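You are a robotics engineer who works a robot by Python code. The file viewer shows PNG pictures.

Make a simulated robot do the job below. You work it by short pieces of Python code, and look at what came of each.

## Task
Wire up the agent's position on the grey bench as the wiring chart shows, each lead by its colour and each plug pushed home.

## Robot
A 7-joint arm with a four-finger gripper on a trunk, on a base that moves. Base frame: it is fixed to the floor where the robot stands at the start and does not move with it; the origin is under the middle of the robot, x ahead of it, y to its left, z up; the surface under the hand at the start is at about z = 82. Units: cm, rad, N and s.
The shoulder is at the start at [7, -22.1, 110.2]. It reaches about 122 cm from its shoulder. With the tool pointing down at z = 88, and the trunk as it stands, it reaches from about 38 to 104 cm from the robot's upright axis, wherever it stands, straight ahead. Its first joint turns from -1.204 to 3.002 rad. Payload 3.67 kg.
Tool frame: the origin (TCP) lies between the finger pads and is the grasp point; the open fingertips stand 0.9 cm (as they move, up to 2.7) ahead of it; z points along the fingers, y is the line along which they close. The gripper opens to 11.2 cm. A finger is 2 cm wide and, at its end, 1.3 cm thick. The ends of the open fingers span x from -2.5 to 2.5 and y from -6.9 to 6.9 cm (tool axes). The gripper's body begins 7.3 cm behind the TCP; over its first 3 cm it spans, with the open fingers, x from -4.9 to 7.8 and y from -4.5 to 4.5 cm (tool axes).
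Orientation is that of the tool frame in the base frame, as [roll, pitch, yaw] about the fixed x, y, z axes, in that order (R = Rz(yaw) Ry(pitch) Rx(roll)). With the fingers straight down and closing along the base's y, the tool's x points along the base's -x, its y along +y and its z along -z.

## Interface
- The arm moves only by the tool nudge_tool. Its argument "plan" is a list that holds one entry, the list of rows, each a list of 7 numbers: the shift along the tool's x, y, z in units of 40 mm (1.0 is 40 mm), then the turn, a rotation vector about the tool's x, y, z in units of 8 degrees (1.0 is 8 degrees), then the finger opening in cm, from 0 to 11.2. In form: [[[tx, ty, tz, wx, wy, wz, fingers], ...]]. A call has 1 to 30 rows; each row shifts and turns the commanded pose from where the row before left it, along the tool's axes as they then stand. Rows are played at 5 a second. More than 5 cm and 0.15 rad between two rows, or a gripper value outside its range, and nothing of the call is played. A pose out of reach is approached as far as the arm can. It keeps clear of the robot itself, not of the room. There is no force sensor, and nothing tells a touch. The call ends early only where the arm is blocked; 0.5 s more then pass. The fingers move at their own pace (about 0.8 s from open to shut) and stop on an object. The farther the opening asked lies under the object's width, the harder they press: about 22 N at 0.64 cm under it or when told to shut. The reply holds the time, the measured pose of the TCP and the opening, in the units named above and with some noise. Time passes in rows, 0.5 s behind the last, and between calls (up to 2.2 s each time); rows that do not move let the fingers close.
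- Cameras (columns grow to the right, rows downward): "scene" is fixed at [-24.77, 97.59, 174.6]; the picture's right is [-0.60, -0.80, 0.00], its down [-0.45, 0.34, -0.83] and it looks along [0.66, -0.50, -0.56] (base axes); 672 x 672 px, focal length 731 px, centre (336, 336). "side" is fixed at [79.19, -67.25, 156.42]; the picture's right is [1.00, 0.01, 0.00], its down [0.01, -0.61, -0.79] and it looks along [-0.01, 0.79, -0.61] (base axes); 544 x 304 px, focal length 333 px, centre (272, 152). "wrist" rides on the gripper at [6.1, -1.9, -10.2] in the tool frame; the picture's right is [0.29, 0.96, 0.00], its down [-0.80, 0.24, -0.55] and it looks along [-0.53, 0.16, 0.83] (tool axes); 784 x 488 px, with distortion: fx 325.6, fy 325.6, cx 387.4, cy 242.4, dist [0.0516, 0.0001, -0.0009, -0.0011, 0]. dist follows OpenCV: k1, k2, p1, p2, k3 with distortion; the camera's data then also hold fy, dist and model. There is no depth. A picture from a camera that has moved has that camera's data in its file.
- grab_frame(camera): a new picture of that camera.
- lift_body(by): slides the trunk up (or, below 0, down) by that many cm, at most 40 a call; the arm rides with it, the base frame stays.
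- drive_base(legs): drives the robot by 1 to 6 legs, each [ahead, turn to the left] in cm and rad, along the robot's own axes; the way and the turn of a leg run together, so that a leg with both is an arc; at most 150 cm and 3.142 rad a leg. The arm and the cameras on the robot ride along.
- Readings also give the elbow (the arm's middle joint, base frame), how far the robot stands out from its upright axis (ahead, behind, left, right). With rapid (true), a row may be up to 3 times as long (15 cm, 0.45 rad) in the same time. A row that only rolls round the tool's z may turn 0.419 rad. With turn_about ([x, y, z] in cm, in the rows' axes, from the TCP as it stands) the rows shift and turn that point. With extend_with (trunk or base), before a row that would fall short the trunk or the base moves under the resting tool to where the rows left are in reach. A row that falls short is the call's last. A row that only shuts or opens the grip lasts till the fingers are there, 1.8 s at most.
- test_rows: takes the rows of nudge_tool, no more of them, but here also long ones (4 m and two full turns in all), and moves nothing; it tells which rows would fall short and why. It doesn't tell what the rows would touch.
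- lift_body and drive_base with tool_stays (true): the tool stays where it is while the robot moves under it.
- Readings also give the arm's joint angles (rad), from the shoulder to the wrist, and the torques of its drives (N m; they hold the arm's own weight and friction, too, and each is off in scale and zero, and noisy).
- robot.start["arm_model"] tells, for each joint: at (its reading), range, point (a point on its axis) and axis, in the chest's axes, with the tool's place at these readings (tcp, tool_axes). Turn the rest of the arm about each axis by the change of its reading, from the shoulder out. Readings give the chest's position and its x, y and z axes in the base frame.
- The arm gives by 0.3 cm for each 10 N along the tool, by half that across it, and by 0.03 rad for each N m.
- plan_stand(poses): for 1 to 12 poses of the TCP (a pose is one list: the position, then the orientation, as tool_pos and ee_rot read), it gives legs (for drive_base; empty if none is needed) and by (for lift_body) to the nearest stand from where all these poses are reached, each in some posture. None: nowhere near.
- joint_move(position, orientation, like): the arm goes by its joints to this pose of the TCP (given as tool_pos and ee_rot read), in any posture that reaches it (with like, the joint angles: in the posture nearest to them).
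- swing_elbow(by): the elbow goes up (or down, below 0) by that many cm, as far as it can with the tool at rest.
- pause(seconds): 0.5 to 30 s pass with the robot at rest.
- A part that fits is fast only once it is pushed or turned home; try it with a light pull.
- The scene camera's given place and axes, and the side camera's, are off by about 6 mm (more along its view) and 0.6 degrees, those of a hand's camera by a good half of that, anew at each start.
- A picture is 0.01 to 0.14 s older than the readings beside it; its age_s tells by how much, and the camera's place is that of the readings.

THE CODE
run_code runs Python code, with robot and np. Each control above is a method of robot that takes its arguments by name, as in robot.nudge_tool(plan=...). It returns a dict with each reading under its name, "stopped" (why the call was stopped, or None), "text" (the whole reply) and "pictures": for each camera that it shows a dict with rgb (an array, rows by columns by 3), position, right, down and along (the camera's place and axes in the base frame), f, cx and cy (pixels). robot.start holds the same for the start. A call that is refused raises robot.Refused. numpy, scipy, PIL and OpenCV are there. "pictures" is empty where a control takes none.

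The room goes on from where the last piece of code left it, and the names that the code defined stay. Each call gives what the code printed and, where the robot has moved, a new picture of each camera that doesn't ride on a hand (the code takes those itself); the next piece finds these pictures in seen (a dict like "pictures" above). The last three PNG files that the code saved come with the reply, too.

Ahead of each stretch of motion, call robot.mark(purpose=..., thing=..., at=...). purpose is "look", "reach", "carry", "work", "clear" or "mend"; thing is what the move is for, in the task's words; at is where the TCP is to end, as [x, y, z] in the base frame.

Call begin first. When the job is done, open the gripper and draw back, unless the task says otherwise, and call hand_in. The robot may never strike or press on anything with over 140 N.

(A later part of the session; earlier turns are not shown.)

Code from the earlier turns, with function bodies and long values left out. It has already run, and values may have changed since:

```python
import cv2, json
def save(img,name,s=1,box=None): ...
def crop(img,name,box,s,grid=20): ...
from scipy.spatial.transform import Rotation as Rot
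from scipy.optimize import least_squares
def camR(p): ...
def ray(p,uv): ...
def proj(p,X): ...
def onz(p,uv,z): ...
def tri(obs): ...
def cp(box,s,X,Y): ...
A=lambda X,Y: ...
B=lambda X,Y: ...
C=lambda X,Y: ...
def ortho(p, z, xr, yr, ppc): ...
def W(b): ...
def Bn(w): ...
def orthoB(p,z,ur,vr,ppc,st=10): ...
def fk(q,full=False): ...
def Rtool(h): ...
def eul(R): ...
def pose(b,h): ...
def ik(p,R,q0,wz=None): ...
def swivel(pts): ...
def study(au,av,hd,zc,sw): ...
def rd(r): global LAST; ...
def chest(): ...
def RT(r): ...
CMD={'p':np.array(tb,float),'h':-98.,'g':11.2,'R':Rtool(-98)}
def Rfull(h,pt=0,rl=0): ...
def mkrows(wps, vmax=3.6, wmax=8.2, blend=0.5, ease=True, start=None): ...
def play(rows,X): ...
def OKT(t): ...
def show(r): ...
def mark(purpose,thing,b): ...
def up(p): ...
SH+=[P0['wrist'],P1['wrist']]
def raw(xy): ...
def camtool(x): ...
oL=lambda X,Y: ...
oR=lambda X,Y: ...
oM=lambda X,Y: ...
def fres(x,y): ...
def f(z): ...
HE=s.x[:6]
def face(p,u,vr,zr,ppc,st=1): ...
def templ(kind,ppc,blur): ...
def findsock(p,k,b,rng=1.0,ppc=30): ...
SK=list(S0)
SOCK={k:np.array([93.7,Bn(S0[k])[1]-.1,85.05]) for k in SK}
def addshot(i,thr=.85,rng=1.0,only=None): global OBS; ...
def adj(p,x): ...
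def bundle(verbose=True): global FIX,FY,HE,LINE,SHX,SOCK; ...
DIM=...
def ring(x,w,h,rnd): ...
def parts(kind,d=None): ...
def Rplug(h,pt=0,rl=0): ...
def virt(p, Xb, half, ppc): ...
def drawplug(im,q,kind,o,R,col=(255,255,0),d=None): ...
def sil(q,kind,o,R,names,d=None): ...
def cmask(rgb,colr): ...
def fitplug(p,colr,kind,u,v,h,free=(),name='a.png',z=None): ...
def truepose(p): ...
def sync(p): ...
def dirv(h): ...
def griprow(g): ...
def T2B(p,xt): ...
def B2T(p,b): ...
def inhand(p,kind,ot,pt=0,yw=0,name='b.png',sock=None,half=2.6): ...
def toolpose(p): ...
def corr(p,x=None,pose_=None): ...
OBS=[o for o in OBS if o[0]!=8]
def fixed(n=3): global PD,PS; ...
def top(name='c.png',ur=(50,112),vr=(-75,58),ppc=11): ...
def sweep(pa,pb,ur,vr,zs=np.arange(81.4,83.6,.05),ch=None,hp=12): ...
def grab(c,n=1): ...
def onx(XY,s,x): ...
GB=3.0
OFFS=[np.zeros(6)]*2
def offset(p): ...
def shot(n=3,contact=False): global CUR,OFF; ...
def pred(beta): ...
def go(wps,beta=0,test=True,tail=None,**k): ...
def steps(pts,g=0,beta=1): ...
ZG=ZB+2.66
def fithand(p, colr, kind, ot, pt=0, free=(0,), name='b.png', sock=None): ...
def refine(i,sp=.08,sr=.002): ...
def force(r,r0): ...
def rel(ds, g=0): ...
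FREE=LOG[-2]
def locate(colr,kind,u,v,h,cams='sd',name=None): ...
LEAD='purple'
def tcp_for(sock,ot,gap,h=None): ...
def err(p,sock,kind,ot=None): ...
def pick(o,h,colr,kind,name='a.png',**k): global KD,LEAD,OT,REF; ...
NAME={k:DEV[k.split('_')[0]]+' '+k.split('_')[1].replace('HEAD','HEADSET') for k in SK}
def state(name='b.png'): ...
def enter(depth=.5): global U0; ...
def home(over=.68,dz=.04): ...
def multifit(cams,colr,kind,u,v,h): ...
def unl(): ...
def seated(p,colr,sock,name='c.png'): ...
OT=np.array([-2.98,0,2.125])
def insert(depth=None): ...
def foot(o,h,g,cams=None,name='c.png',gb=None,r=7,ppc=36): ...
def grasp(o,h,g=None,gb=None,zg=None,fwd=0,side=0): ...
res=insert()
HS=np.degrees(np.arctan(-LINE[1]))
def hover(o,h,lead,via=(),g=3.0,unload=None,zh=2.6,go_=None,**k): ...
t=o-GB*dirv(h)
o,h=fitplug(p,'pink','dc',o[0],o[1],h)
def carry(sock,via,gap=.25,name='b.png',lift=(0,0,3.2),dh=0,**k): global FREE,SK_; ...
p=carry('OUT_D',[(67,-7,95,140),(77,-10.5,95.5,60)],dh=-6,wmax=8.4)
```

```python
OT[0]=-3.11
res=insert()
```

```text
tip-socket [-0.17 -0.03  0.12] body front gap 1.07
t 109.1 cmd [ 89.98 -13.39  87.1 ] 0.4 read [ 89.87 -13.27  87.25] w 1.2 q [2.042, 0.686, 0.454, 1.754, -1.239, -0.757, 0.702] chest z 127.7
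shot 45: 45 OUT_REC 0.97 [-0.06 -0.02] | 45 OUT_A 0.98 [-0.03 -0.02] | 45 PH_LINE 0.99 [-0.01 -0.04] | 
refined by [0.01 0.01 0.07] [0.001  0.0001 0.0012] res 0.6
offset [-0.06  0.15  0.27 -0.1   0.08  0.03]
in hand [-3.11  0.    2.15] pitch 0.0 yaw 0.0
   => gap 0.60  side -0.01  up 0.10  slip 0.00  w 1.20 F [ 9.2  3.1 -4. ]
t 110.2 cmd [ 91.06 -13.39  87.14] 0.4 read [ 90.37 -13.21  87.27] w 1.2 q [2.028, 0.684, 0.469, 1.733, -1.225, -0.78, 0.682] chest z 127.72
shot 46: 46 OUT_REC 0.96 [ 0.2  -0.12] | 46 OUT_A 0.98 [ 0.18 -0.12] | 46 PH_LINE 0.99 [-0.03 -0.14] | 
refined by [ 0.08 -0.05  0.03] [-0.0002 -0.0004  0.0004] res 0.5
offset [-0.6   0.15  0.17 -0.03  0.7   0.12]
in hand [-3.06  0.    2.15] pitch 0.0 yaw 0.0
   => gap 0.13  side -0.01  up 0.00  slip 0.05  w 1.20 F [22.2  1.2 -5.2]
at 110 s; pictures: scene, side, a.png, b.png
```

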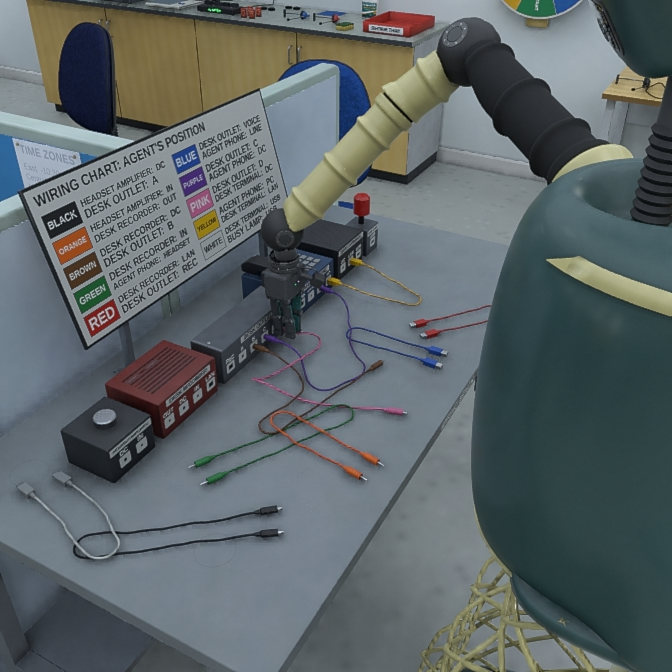

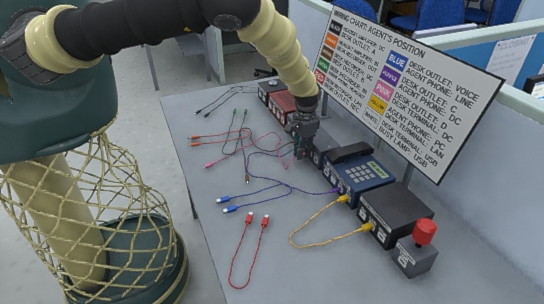

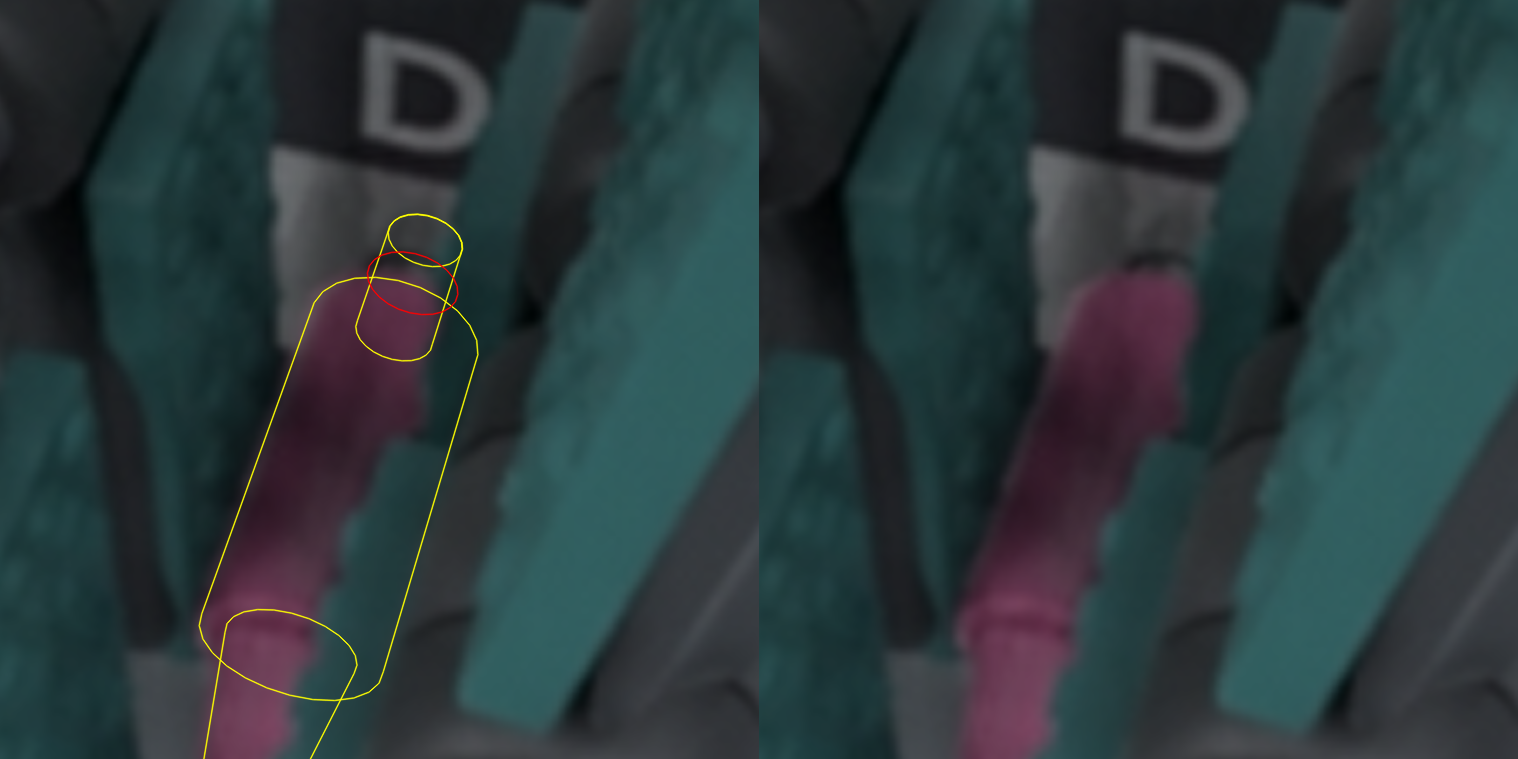

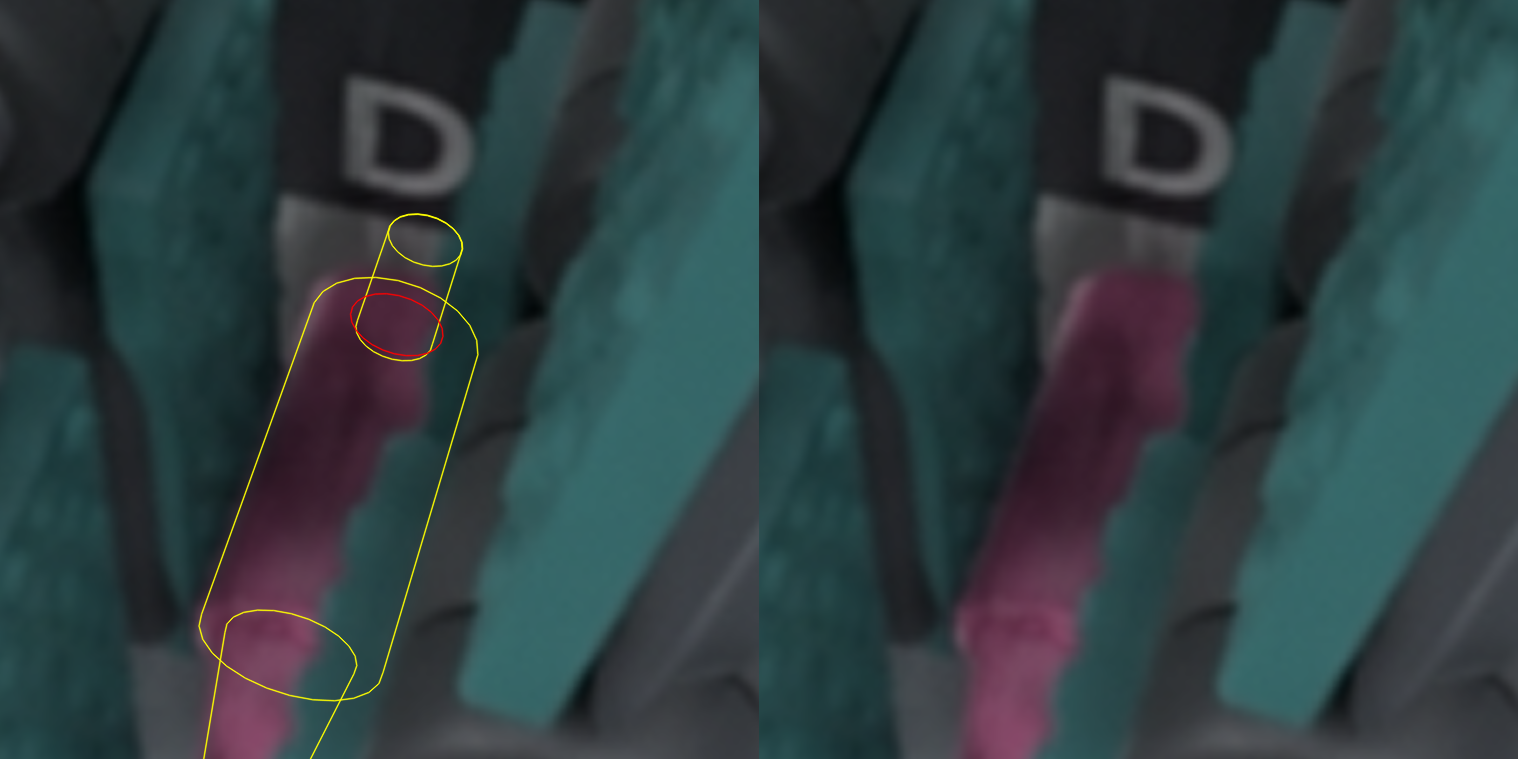

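```python
o,h=locate('blue','rj',58.5,-21,179)
p=hover(o,h,'blue lead, first plug',via=[(83,-15,92.5,25,2.8)],unload=unl(),g=3.2,wmax=8.4)
o,h=fitplug(p,'blue','rj',o[0],o[1],h,name=None)
pick(o,h,'blue','rj',gb=3.1)
p=carry('PH_LINE',[(68,-17,93,125),(79,-18,93,55)],dh=-6,wmax=8.4)
top()
```

```text
blue front [ 58.35 -21.06  82.6 ] h 179.7 fill 0.88 {}
blue front [ 58.57 -20.98  82.6 ] h 173.1 fill 0.81 {}
t 111.3 cmd [ 90.37 -13.39  87.14] 0.4 read [ 90.29 -13.21  87.14] w 2.34 q [2.035, 0.688, 0.461, 1.745, -1.237, -0.761, 0.695] chest z 127.67
t 116.5 cmd [ 61.33 -21.42  87.23] 176.5 read [ 61.42 -21.31  87.57] w 3.14 q [2.515, 1.155, -0.035, 2.33, -1.817, -0.836, -2.101] chest z 127.71
shot 47: 
offset [ 0.15  0.27  0.33 -0.15 -0.08  0.31]
blue front [ 58.44 -21.05  82.6 ] h 176.8 fill 0.95 {}
t 117.7 cmd [ 61.41 -21.47  84.46] 177.0 read [ 61.54 -21.19  84.74] w 1.58 q [2.395, 1.154, 0.028, 2.295, -1.869, -0.808, -2.08] chest z 127.74
shot 48: 
offset [ 0.32  0.24  0.27 -0.1  -0.19  0.07]
in hand [-3.17  0.    2.13] pitch 0.0 yaw 0.0
t 122.7 cmd [ 88.82 -24.84  87.17] 0.4 read [ 89.06 -24.72  87.33] w 1.63 q [2.072, 0.853, 0.417, 1.696, -1.248, -0.815, 0.508] chest z 127.73
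shot 49: 
offset [ 0.19  0.17  0.2  -0.08  0.06  0.16]
in hand [-3.23  0.    2.13] pitch 0.0 yaw 0.0
moved in hand -0.06
tip-socket [-0.17 -0.04  0.13] body front gap 1.47
at 123 s; pictures: scene, side, a.png, b.png, c.png
```

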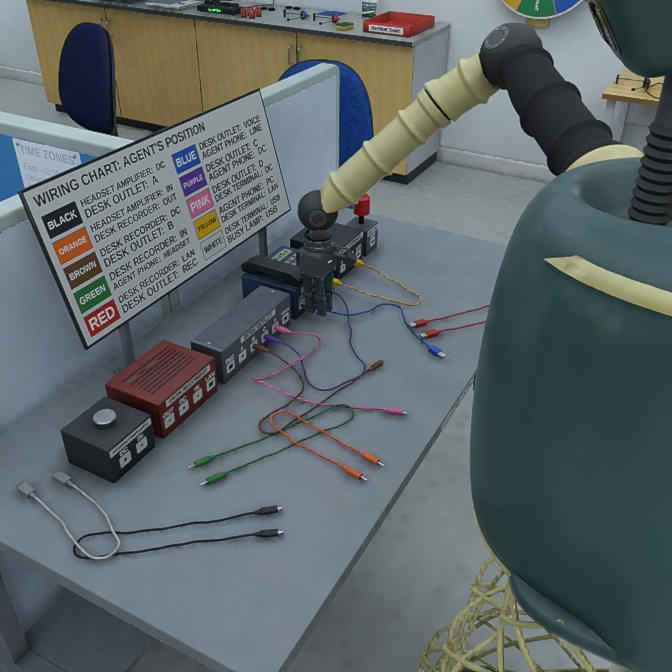

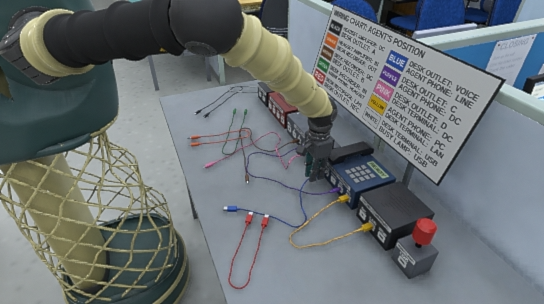

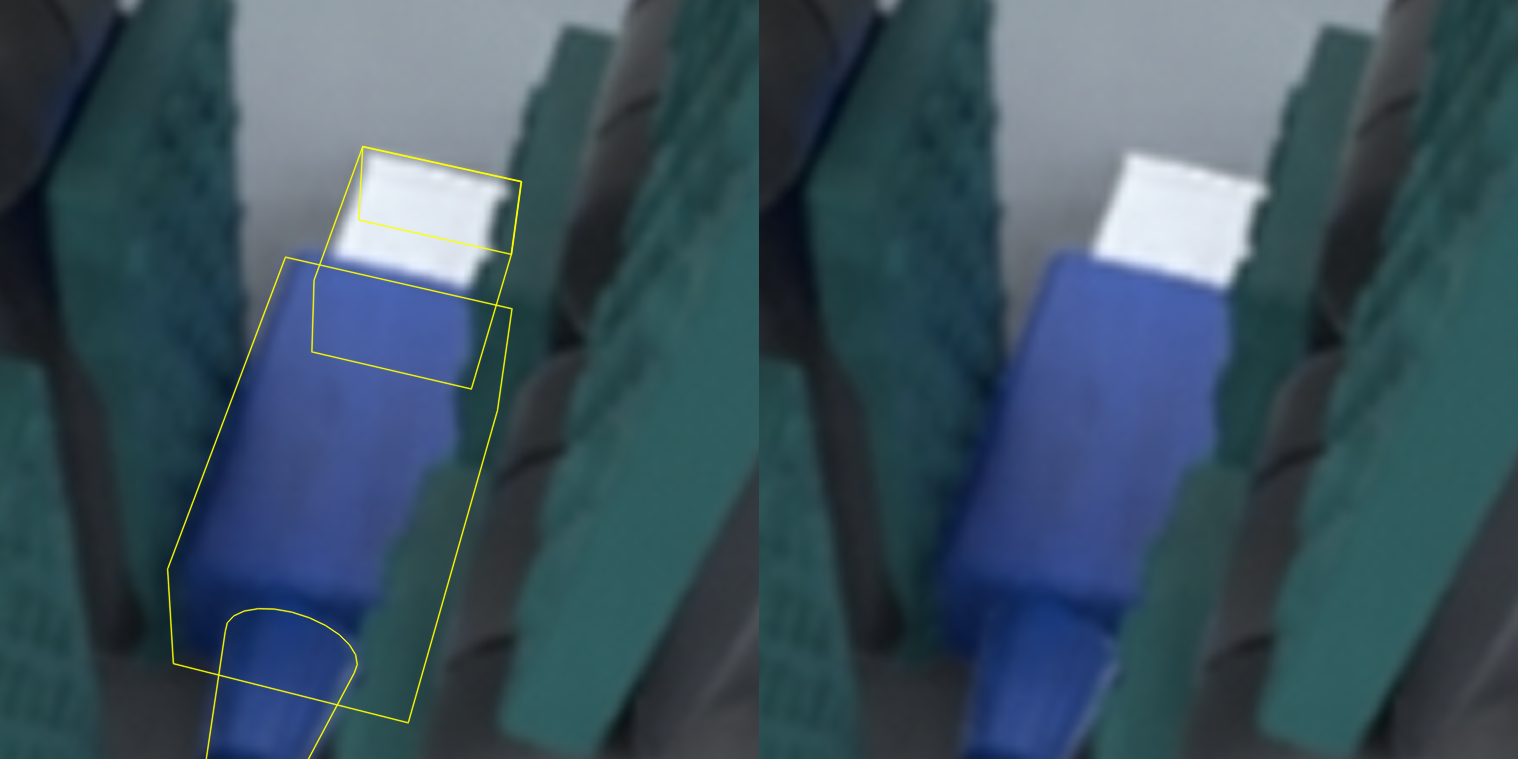

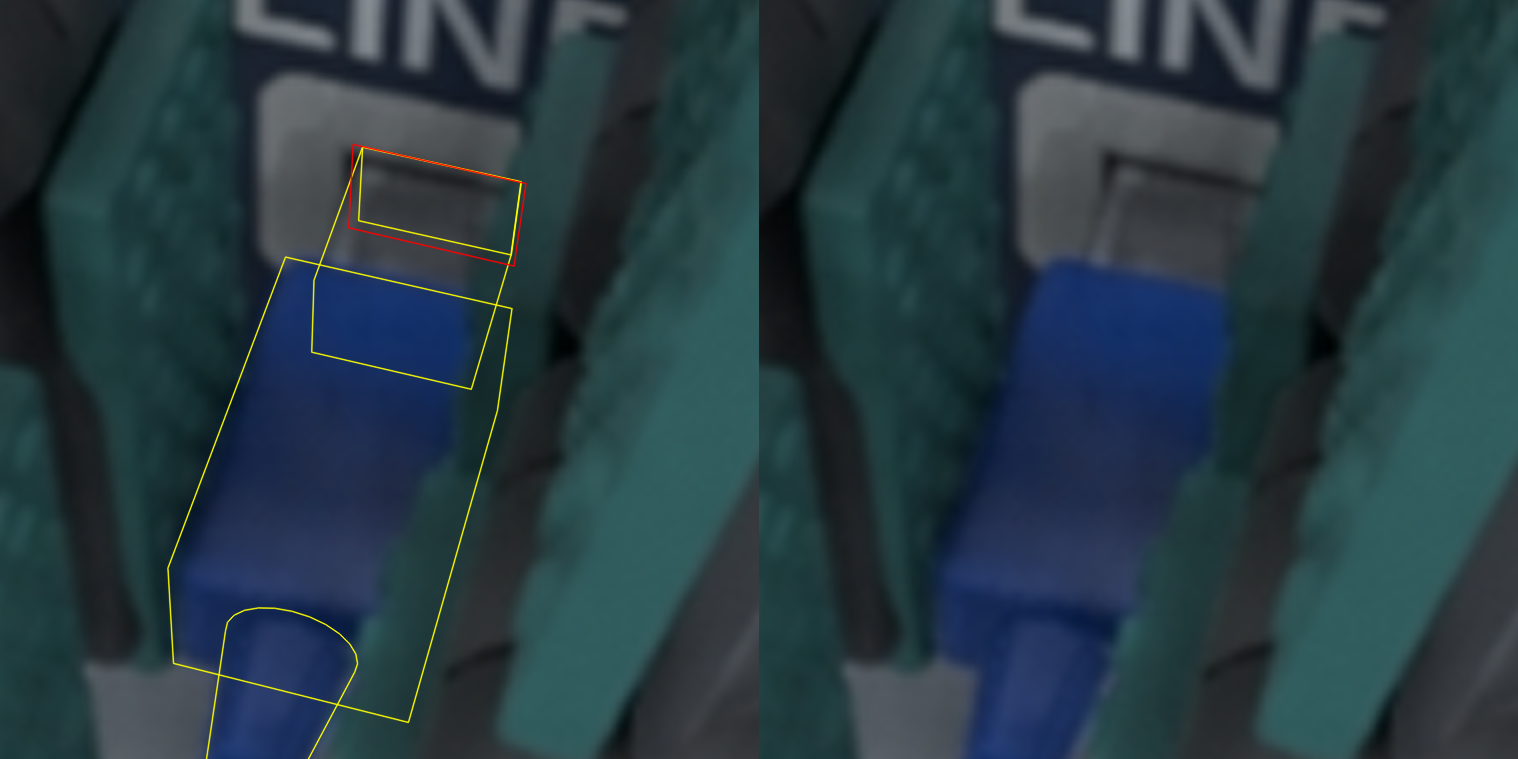

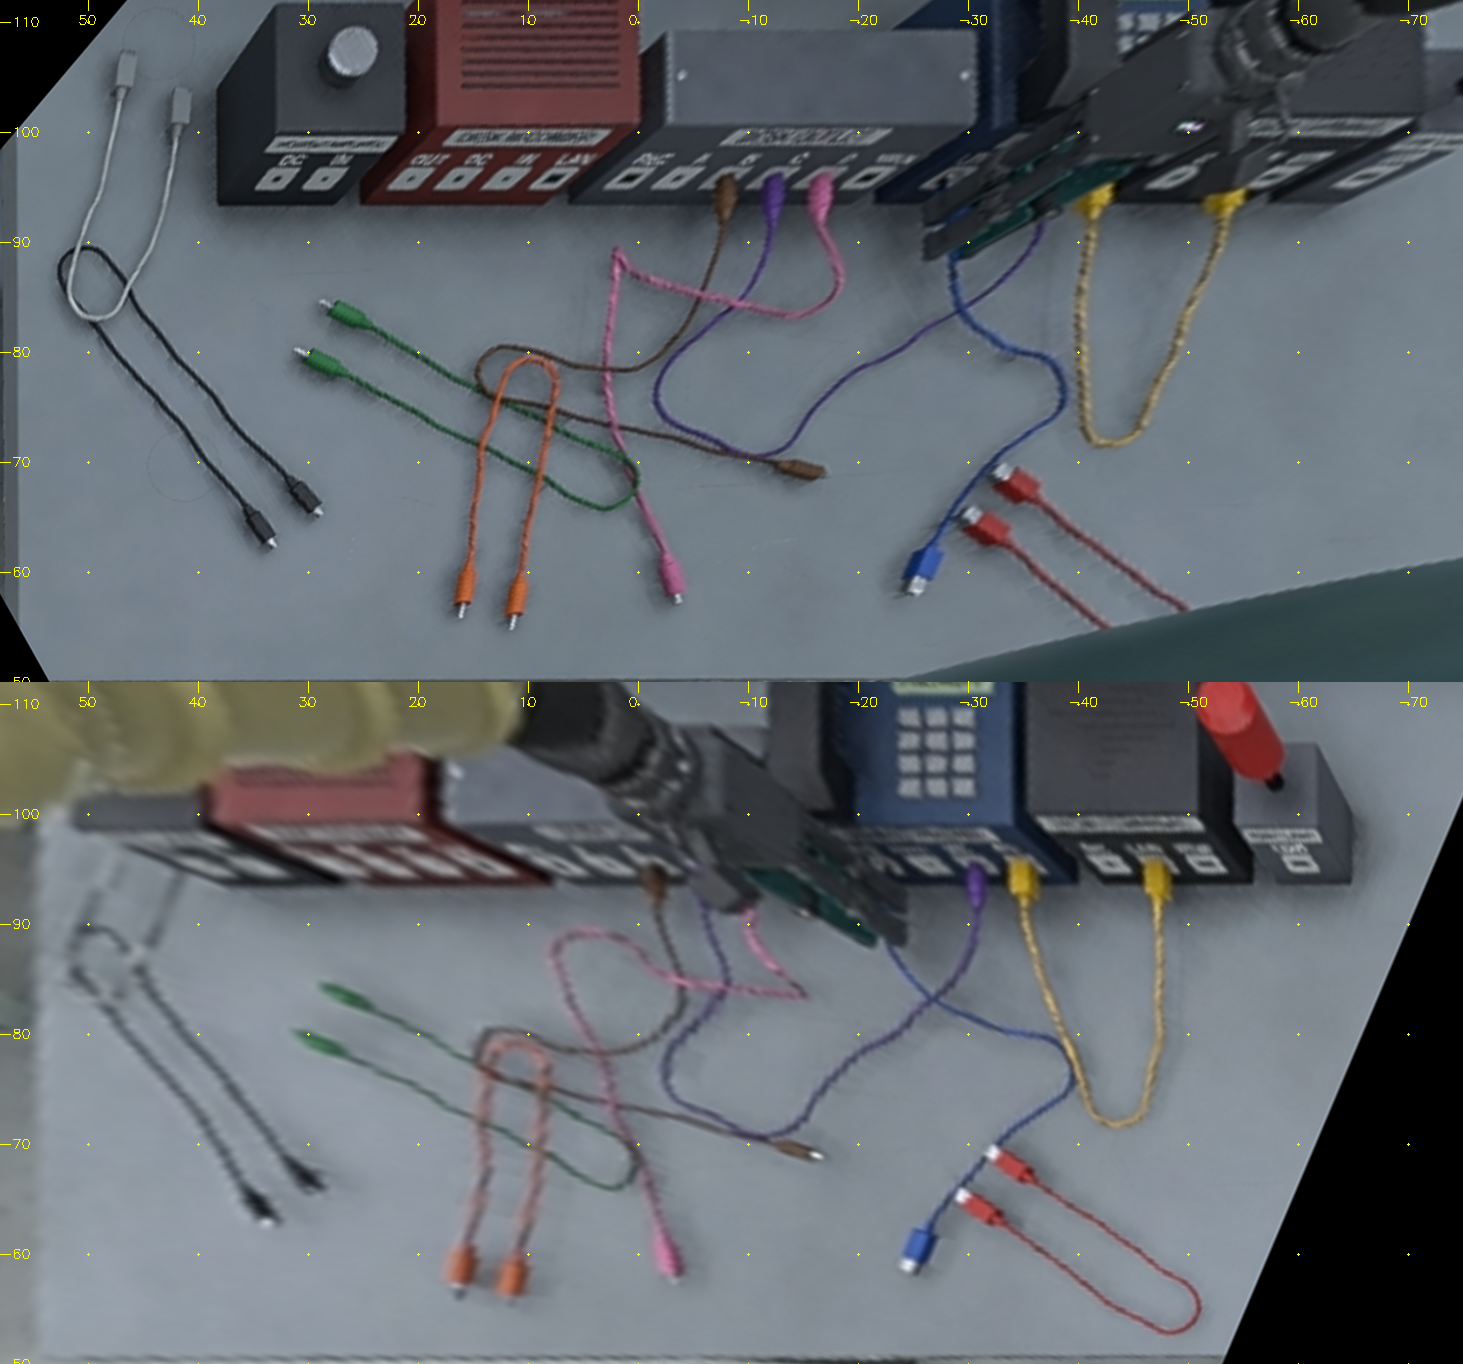

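```python
GP=np.array([raw(x) for x in[(70,-5),(115,80),(200,105),(245,190),(250,262),(305,330),(345,335),(415,357),(460,358),(515,312),(570,175),(665,105),(790,-5)]],np.float32)
def visible(p,b,hv,hz):
    c=np.array([b+[0,a*hv,d*hz] for a in(-1,0,1) for d in(-1,1)])
    if ((W(c)-p['position'])@p['along']).min()<2: return False
    uv=proj(p,W(c))
    return all(3<x<780 and 3<y<484 and cv2.pointPolygonTest(GP,(float(x),float(y)),False)<0 for x,y in uv)
LZ=np.array([0,0,1.8]);LAB={};PPC=30
def patch(p,b,nv,nz):
    Y,Z=np.meshgrid(b[1]-(np.arange(nv)-(nv-1)/2)/PPC,b[2]-(np.arange(nz)-(nz-1)/2)/PPC);m=proj(p,W(np.stack([np.full_like(Y,b[0]),Y,Z],-1))).astype(np.float32)
    return cv2.remap(p['rgb'].min(2).astype(np.float32),m[...,0],m[...,1],cv2.INTER_CUBIC)
def learnlabels():
    for k in SK:
        best=None
        for i,p in SHX.items():
            if not any(o[0]==i and o[1]==k for o in OBS): continue
            b=SOCK[k]+LZ
            if not visible(p,b,1.6,.9): continue
            e=proj(p,W(b+np.array([[0,0,0],[0,1,0],[0,0,1]])));res=np.linalg.svd(e[1:]-e[0])[1][1]
            if best is None or res>best[0]: best=(res,i)
        if best:
            p=SHX[best[1]];f_=findsock(p,k,SOCK[k],.4);LAB[k]=(patch(p,f_[2]+LZ,96,54),best)
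    print({k:(round(float(v[1][0]),1),v[1][1]) for k,v in LAB.items()})
def findlab(p,k,rng=.6):
    b=SOCK[k]+LZ
    if k not in LAB or LAB[k][1][0]<4.5 or not visible(p,b,1.3,.7): return None
    n=int(rng*PPC);im=cv2.GaussianBlur(patch(p,b,96+2*n,54+2*n),(0,0),1.5);Cc=cv2.matchTemplate(im,cv2.GaussianBlur(LAB[k][0],(0,0),1.5),cv2.TM_CCOEFF_NORMED);i,j=np.unravel_index(Cc.argmax(),Cc.shape)
    if i in(0,2*n) or j in(0,2*n) or Cc.max()<.88: return None
    sp=lambda a,b_,c:0.5*(a-c)/(a-2*b_+c)
    X=b-np.array([0,j+sp(*Cc[i,j-1:j+2])-n,i+sp(*Cc[i-1:i+2,j])-n])/PPC;return proj(p,W(X)),float(Cc.max()),X
def refine(i,sp=.08,sr=.002):
    p=SH[i];p.pop('tool',None);t,R=toolpose(p);l=[(SOCK[k],uv) for c,k,uv in OBS if c==i];r=p.get('read')
    if r and np.linalg.norm(np.array(r['tool_pos'])-t)<.45: t=.6*t+.4*np.array(r['tool_pos'])
    q=corr(p,None,(t,R));ls=[]
    for k in SK:
        f_=findlab(q,k)
        if f_: l.append((SOCK[k]+LZ,f_[0]));ls.append(k)
    if not l: print('no landmarks',end=' ');return q
    X=W([x for x,_ in l]);U=np.array([u for _,u in l])
    cam=lambda x:corr(p,None,(t+x[:3],Rot.from_rotvec(x[3:]).as_matrix()@R))
    s=least_squares(lambda x:np.r_[(proj(cam(x),X)-U).ravel()/.3,x[:3]/sp,x[3:]/sr],np.zeros(6))
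    print('labels',ls,'refined by',Bn(s.x[:3]).round(2),'res',np.abs(s.fun[:-6]).max().round(1));return cam(s.x)
learnlabels()
CUR=refine(49);OFF=offset(CUR);OFFS[-1]=OFF;OT[0]=-3.23;inhand(CUR,'rj',OT,sock='PH_LINE');err(CUR,'PH_LINE','rj')
```

```text
{'REC_IN': (8.3, 38), 'REC_LAN': (9.6, 38), 'OUT_REC': (10.6, 15), 'OUT_C': (20.6, 14), 'OUT_D': (17.0, 38), 'OUT_VOICE': (17.0, 16), 'PH_LINE': (10.4, 34), 'PH_HEAD': (9.0, 25), 'PH_DC': (23.2, 20), 'PH_PC': (15.9, 4), 'T_DC': (17.0, 34), 'L_USB': (2.8, 0)}
labels ['OUT_C', 'PH_DC'] refined by [ 0.06 -0.01 -0.  ] res 0.1
tip-socket [-0.04 -0.05  0.13] body front gap 1.34
at 123 s; pictures: b.png
```

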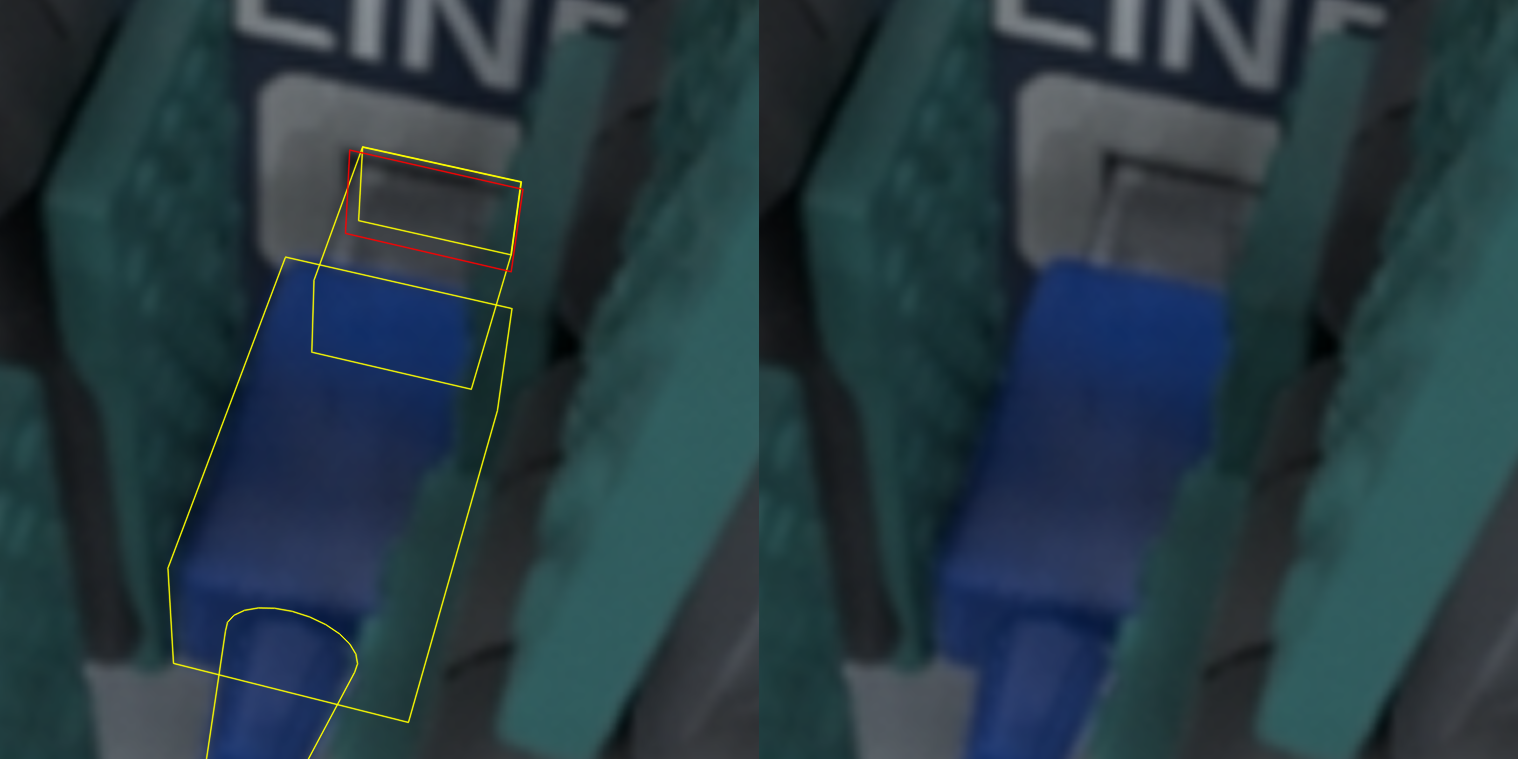

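```python
res=insert()
if res and res[0]<.22:
    u=unl();rel([(-u*.6,0,0),(-u*.4-.12,0,-.02),(-.18,0,0)]);state('c.png')
```

```text
tip-socket [-0.04 -0.05  0.13] body front gap 1.34
t 123.8 cmd [ 89.46 -24.8   87.04] 0.4 read [ 89.47 -24.7   87.31] w 1.6 q [2.066, 0.848, 0.419, 1.689, -1.246, -0.805, 0.506] chest z 127.79
shot 50: 
labels ['OUT_C', 'PH_DC'] refined by [0.03 0.03 0.  ] res 0.1
offset [ 0.02  0.16  0.26 -0.05 -0.31  0.11]
in hand [-3.24  0.    2.13] pitch 0.0 yaw 0.0
   => gap 0.92  side 0.00  up 0.08  slip -0.01  w 1.60 F [ 1.1  0.  -4.4]
t 125.1 cmd [ 90.84 -24.8   87.08] 0.4 read [ 90.18 -24.65  87.32] w 1.6 q [2.046, 0.831, 0.436, 1.651, -1.206, -0.831, 0.471] chest z 127.63
shot 51: 
labels ['OUT_C', 'OUT_D', 'PH_DC'] refined by [ 0.02  0.   -0.06] res 0.4
offset [-0.54  0.17  0.21 -0.06  0.83  0.14]
in hand [-3.2   0.    2.13] pitch 0.0 yaw 0.0
   => gap 0.18  side 0.01  up 0.01  slip 0.03  w 1.60 F [25.5 -4.  -5.6]
t 126.0 cmd [ 89.9  -24.8   87.06] 0.4 read [ 90.12 -24.71  87.18] w 1.6 q [2.059, 0.836, 0.421, 1.67, -1.227, -0.808, 0.489] chest z 127.59
shot 52: 
labels ['OUT_C', 'OUT_D', 'PH_DC'] refined by [ 0.08  0.01 -0.05] res 0.6
offset [ 0.34  0.18  0.16 -0.   -0.17  0.2 ]
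in hand [-3.2   0.    2.13] pitch 0.0 yaw 0.0
   => gap 0.20  side 0.02  up -0.01  slip 0.03  w 1.60 F [-3.9  0.1 -0.3]
at 126 s; pictures: scene, side, a.png, b.png, c.png
```

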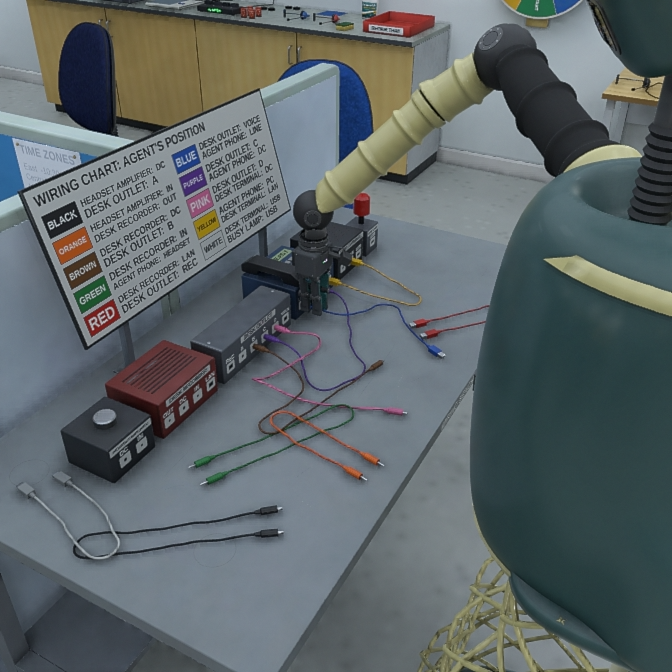

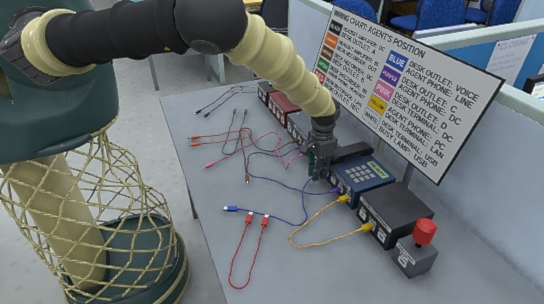

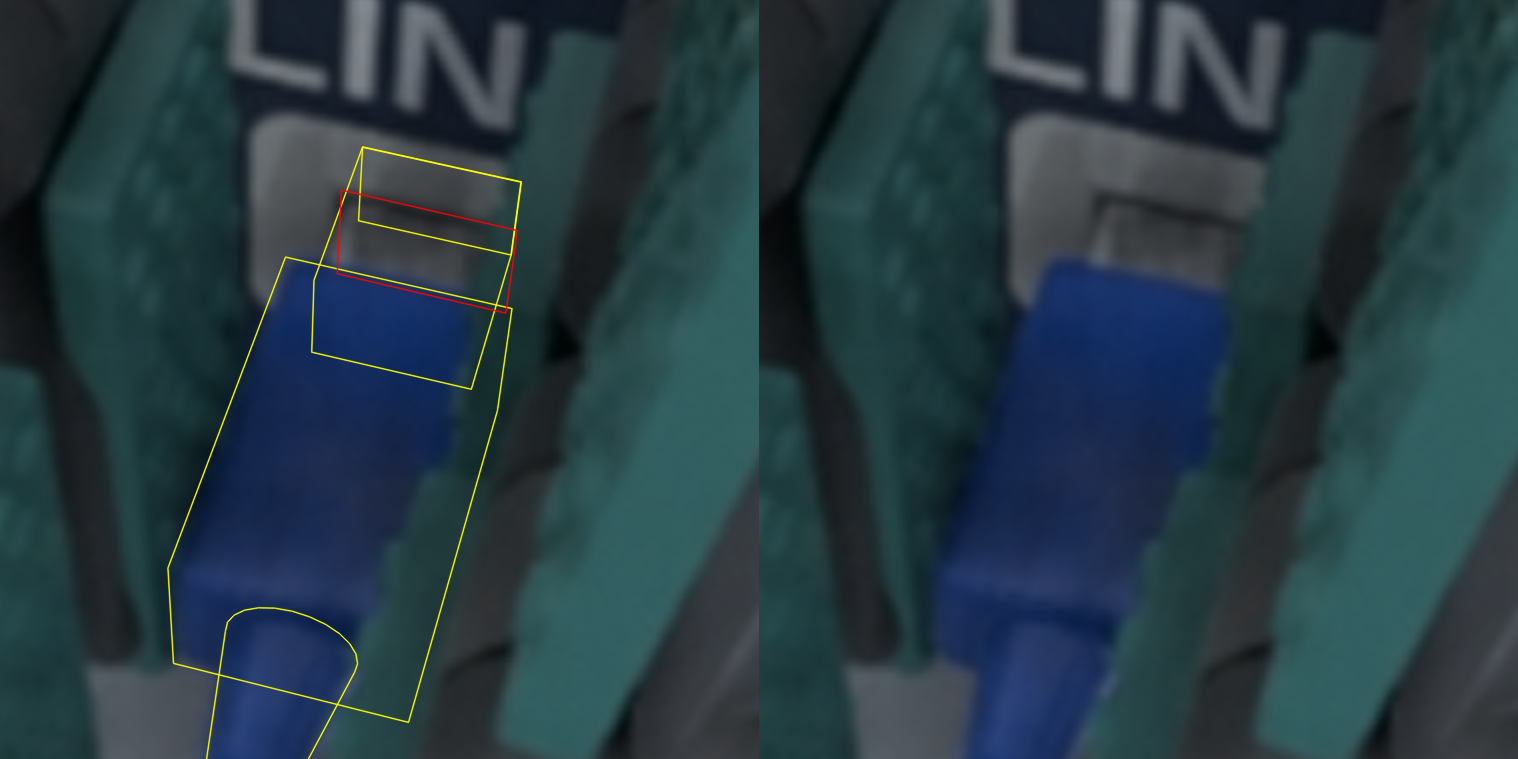

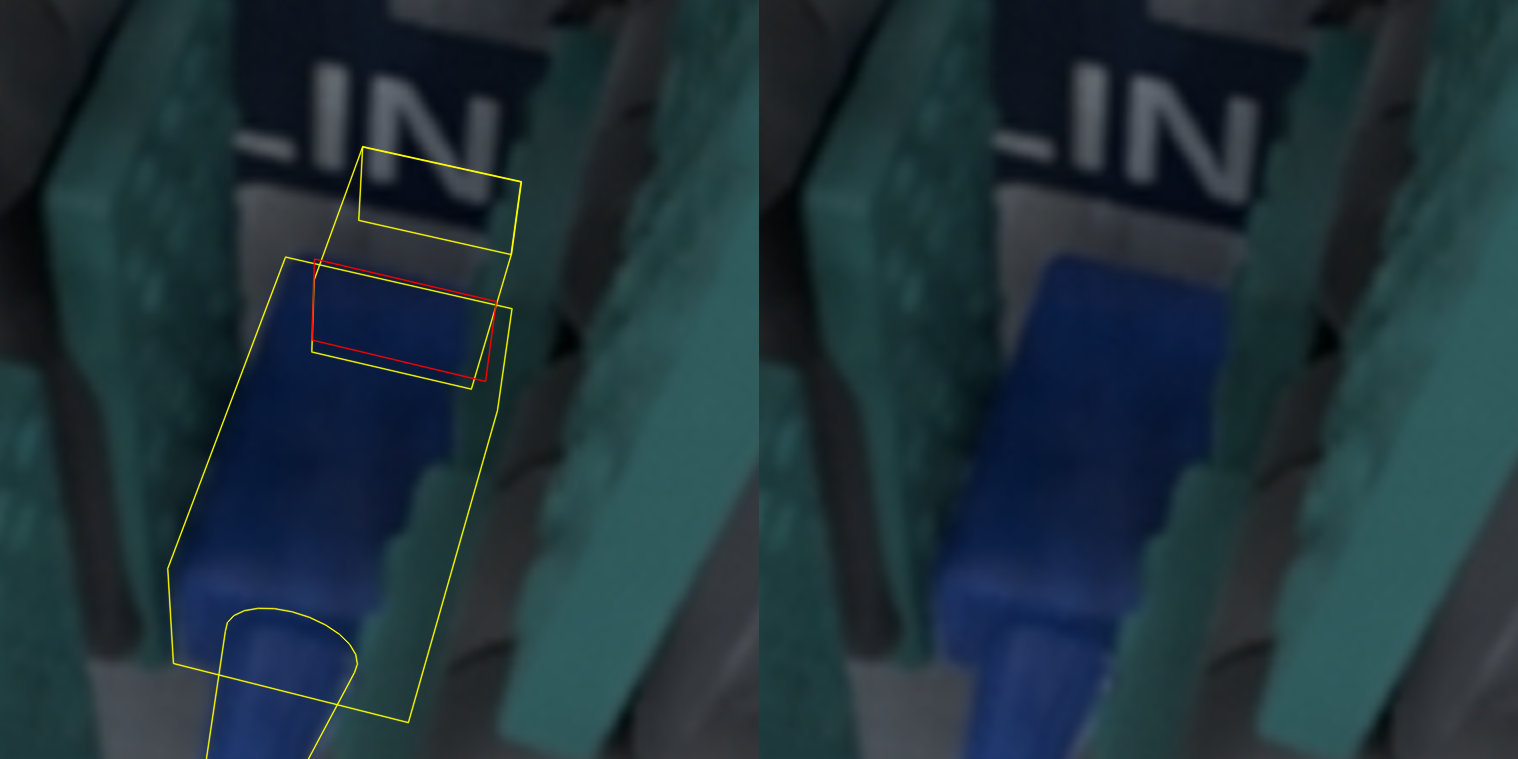

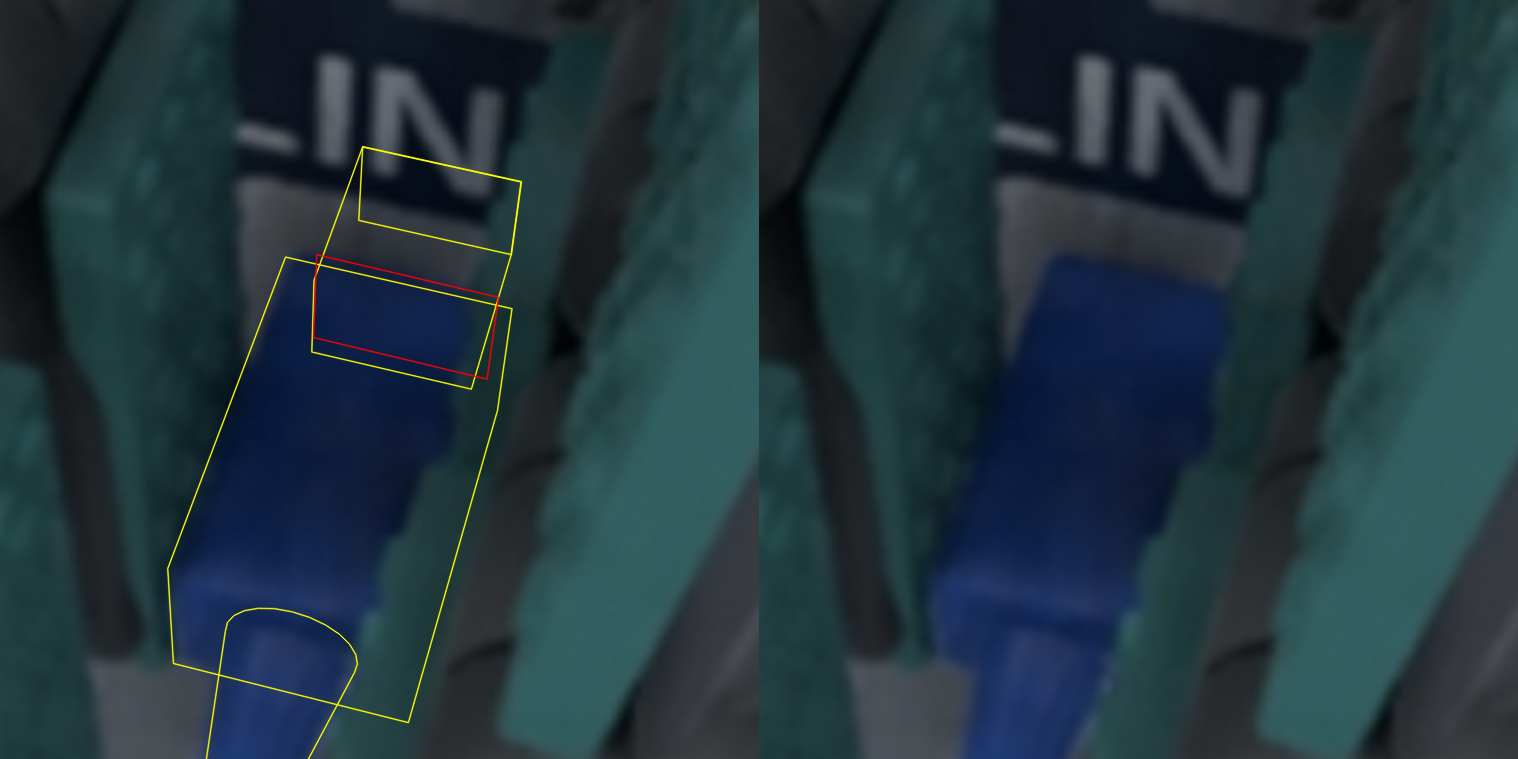

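```python
o,h=locate('blue','rj',59,-25.2,160)
p=hover(o,h,'blue lead, second plug',via=[(83,-25,92,25,2.7)],unload=-.25,g=2.7,wmax=8.4)
o,h=fitplug(p,'blue','rj',o[0],o[1],h);foot(o,h,2.5,gb=3.1)
```

```text
blue front [ 59.31 -25.15  82.6 ] h 157.9 fill 0.79 {}
blue front [ 59.59 -25.25  82.6 ] h 153.8 fill 0.79 {}
t 127.1 cmd [ 90.15 -24.8   87.06] 0.4 read [ 90.14 -24.73  87.15] w 2.72 q [2.058, 0.836, 0.422, 1.667, -1.223, -0.806, 0.485] chest z 127.59
t 131.9 cmd [ 62.05 -26.64  87.2 ] 155.9 read [ 62.2  -26.52  87.3 ] w 2.72 q [2.677, 1.218, -0.183, 2.258, -1.752, -0.859, -1.92] chest z 127.56
shot 53: 
no landmarks offset [ 0.21  0.1   0.1  -0.04 -0.31  0.06]
blue front [ 59.51 -25.14  82.6 ] h 156.2 fill 0.95 {}
at 132 s; pictures: scene, side, a.png, c.png
```

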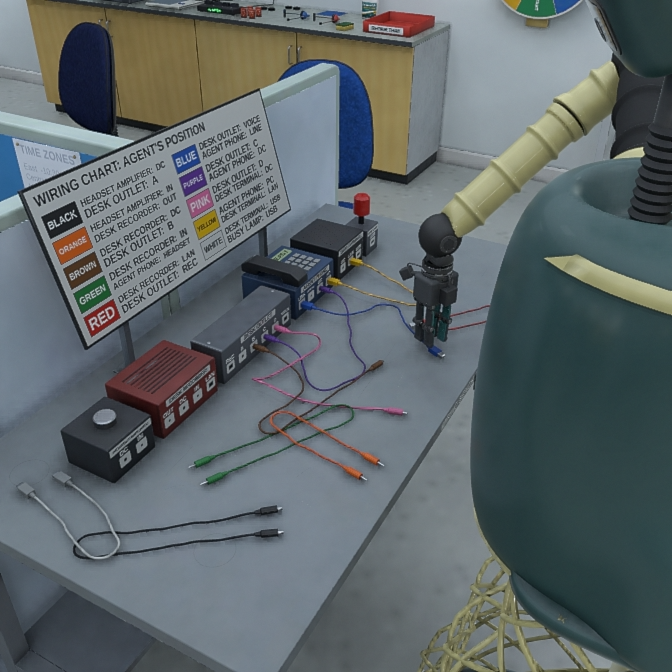

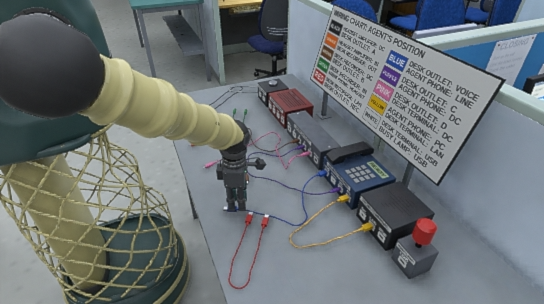

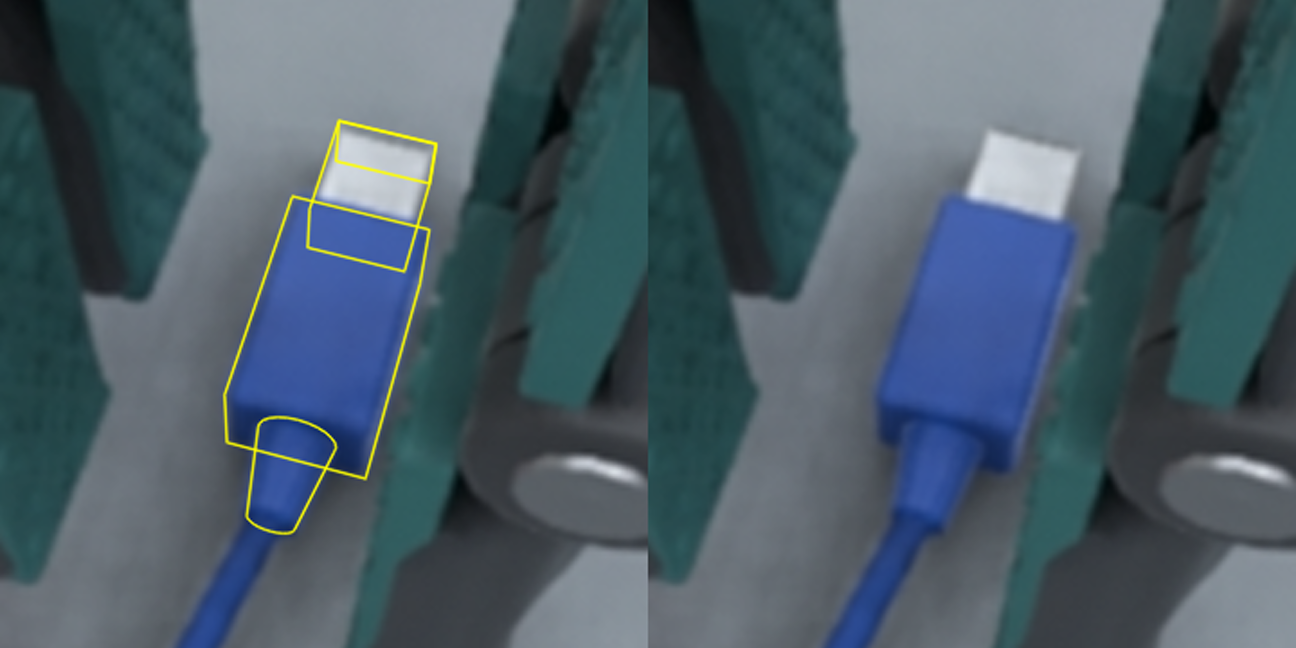

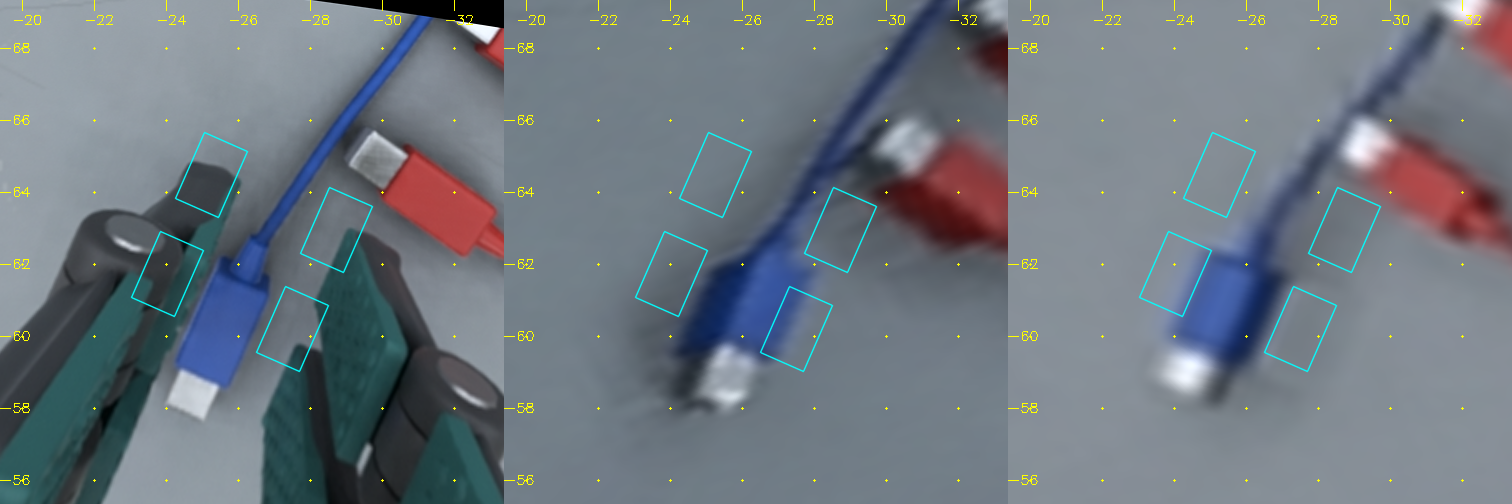

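```python
pick(o,h,'blue','rj',gb=3.0,g=2.7)
p=carry('OUT_VOICE',[(68,-21,92,105),(79,-18,92.5,45)],dh=-4,wmax=8.4,gap=.3)
top()
```

```text
t 133.5 cmd [ 62.08 -26.49  84.59] 156.3 read [ 62.13 -26.32  84.65] w 1.6 q [2.553, 1.251, -0.103, 2.232, -1.812, -0.852, -1.902] chest z 127.96
shot 54: 
no landmarks offset [ 0.09  0.16  0.1   0.07 -0.32  0.11]
in hand [-2.82  0.    2.08] pitch 0.0 yaw 0.0
t 138.2 cmd [ 89.09 -17.63  87.08] 0.4 read [ 89.22 -17.48  87.12] w 1.59 q [2.032, 0.777, 0.471, 1.745, -1.286, -0.791, 0.654] chest z 128.18
shot 55: 55 OUT_REC 0.97 [-0.04  0.03] | 55 OUT_A 0.98 [-0.01  0.03] | 55 PH_HEAD 0.99 [-0.08 -0.02] | 
labels [] refined by [0.04 0.04 0.  ] res 0.5
offset [ 0.19  0.22  0.1  -0.14 -0.13 -0.25]
in hand [-2.87  0.    2.08] pitch 0.0 yaw 0.0
moved in hand -0.05
tip-socket [-0.23  0.03 -0.  ] body front gap 1.53
at 138 s; pictures: scene, side, a.png, b.png, c.png
```

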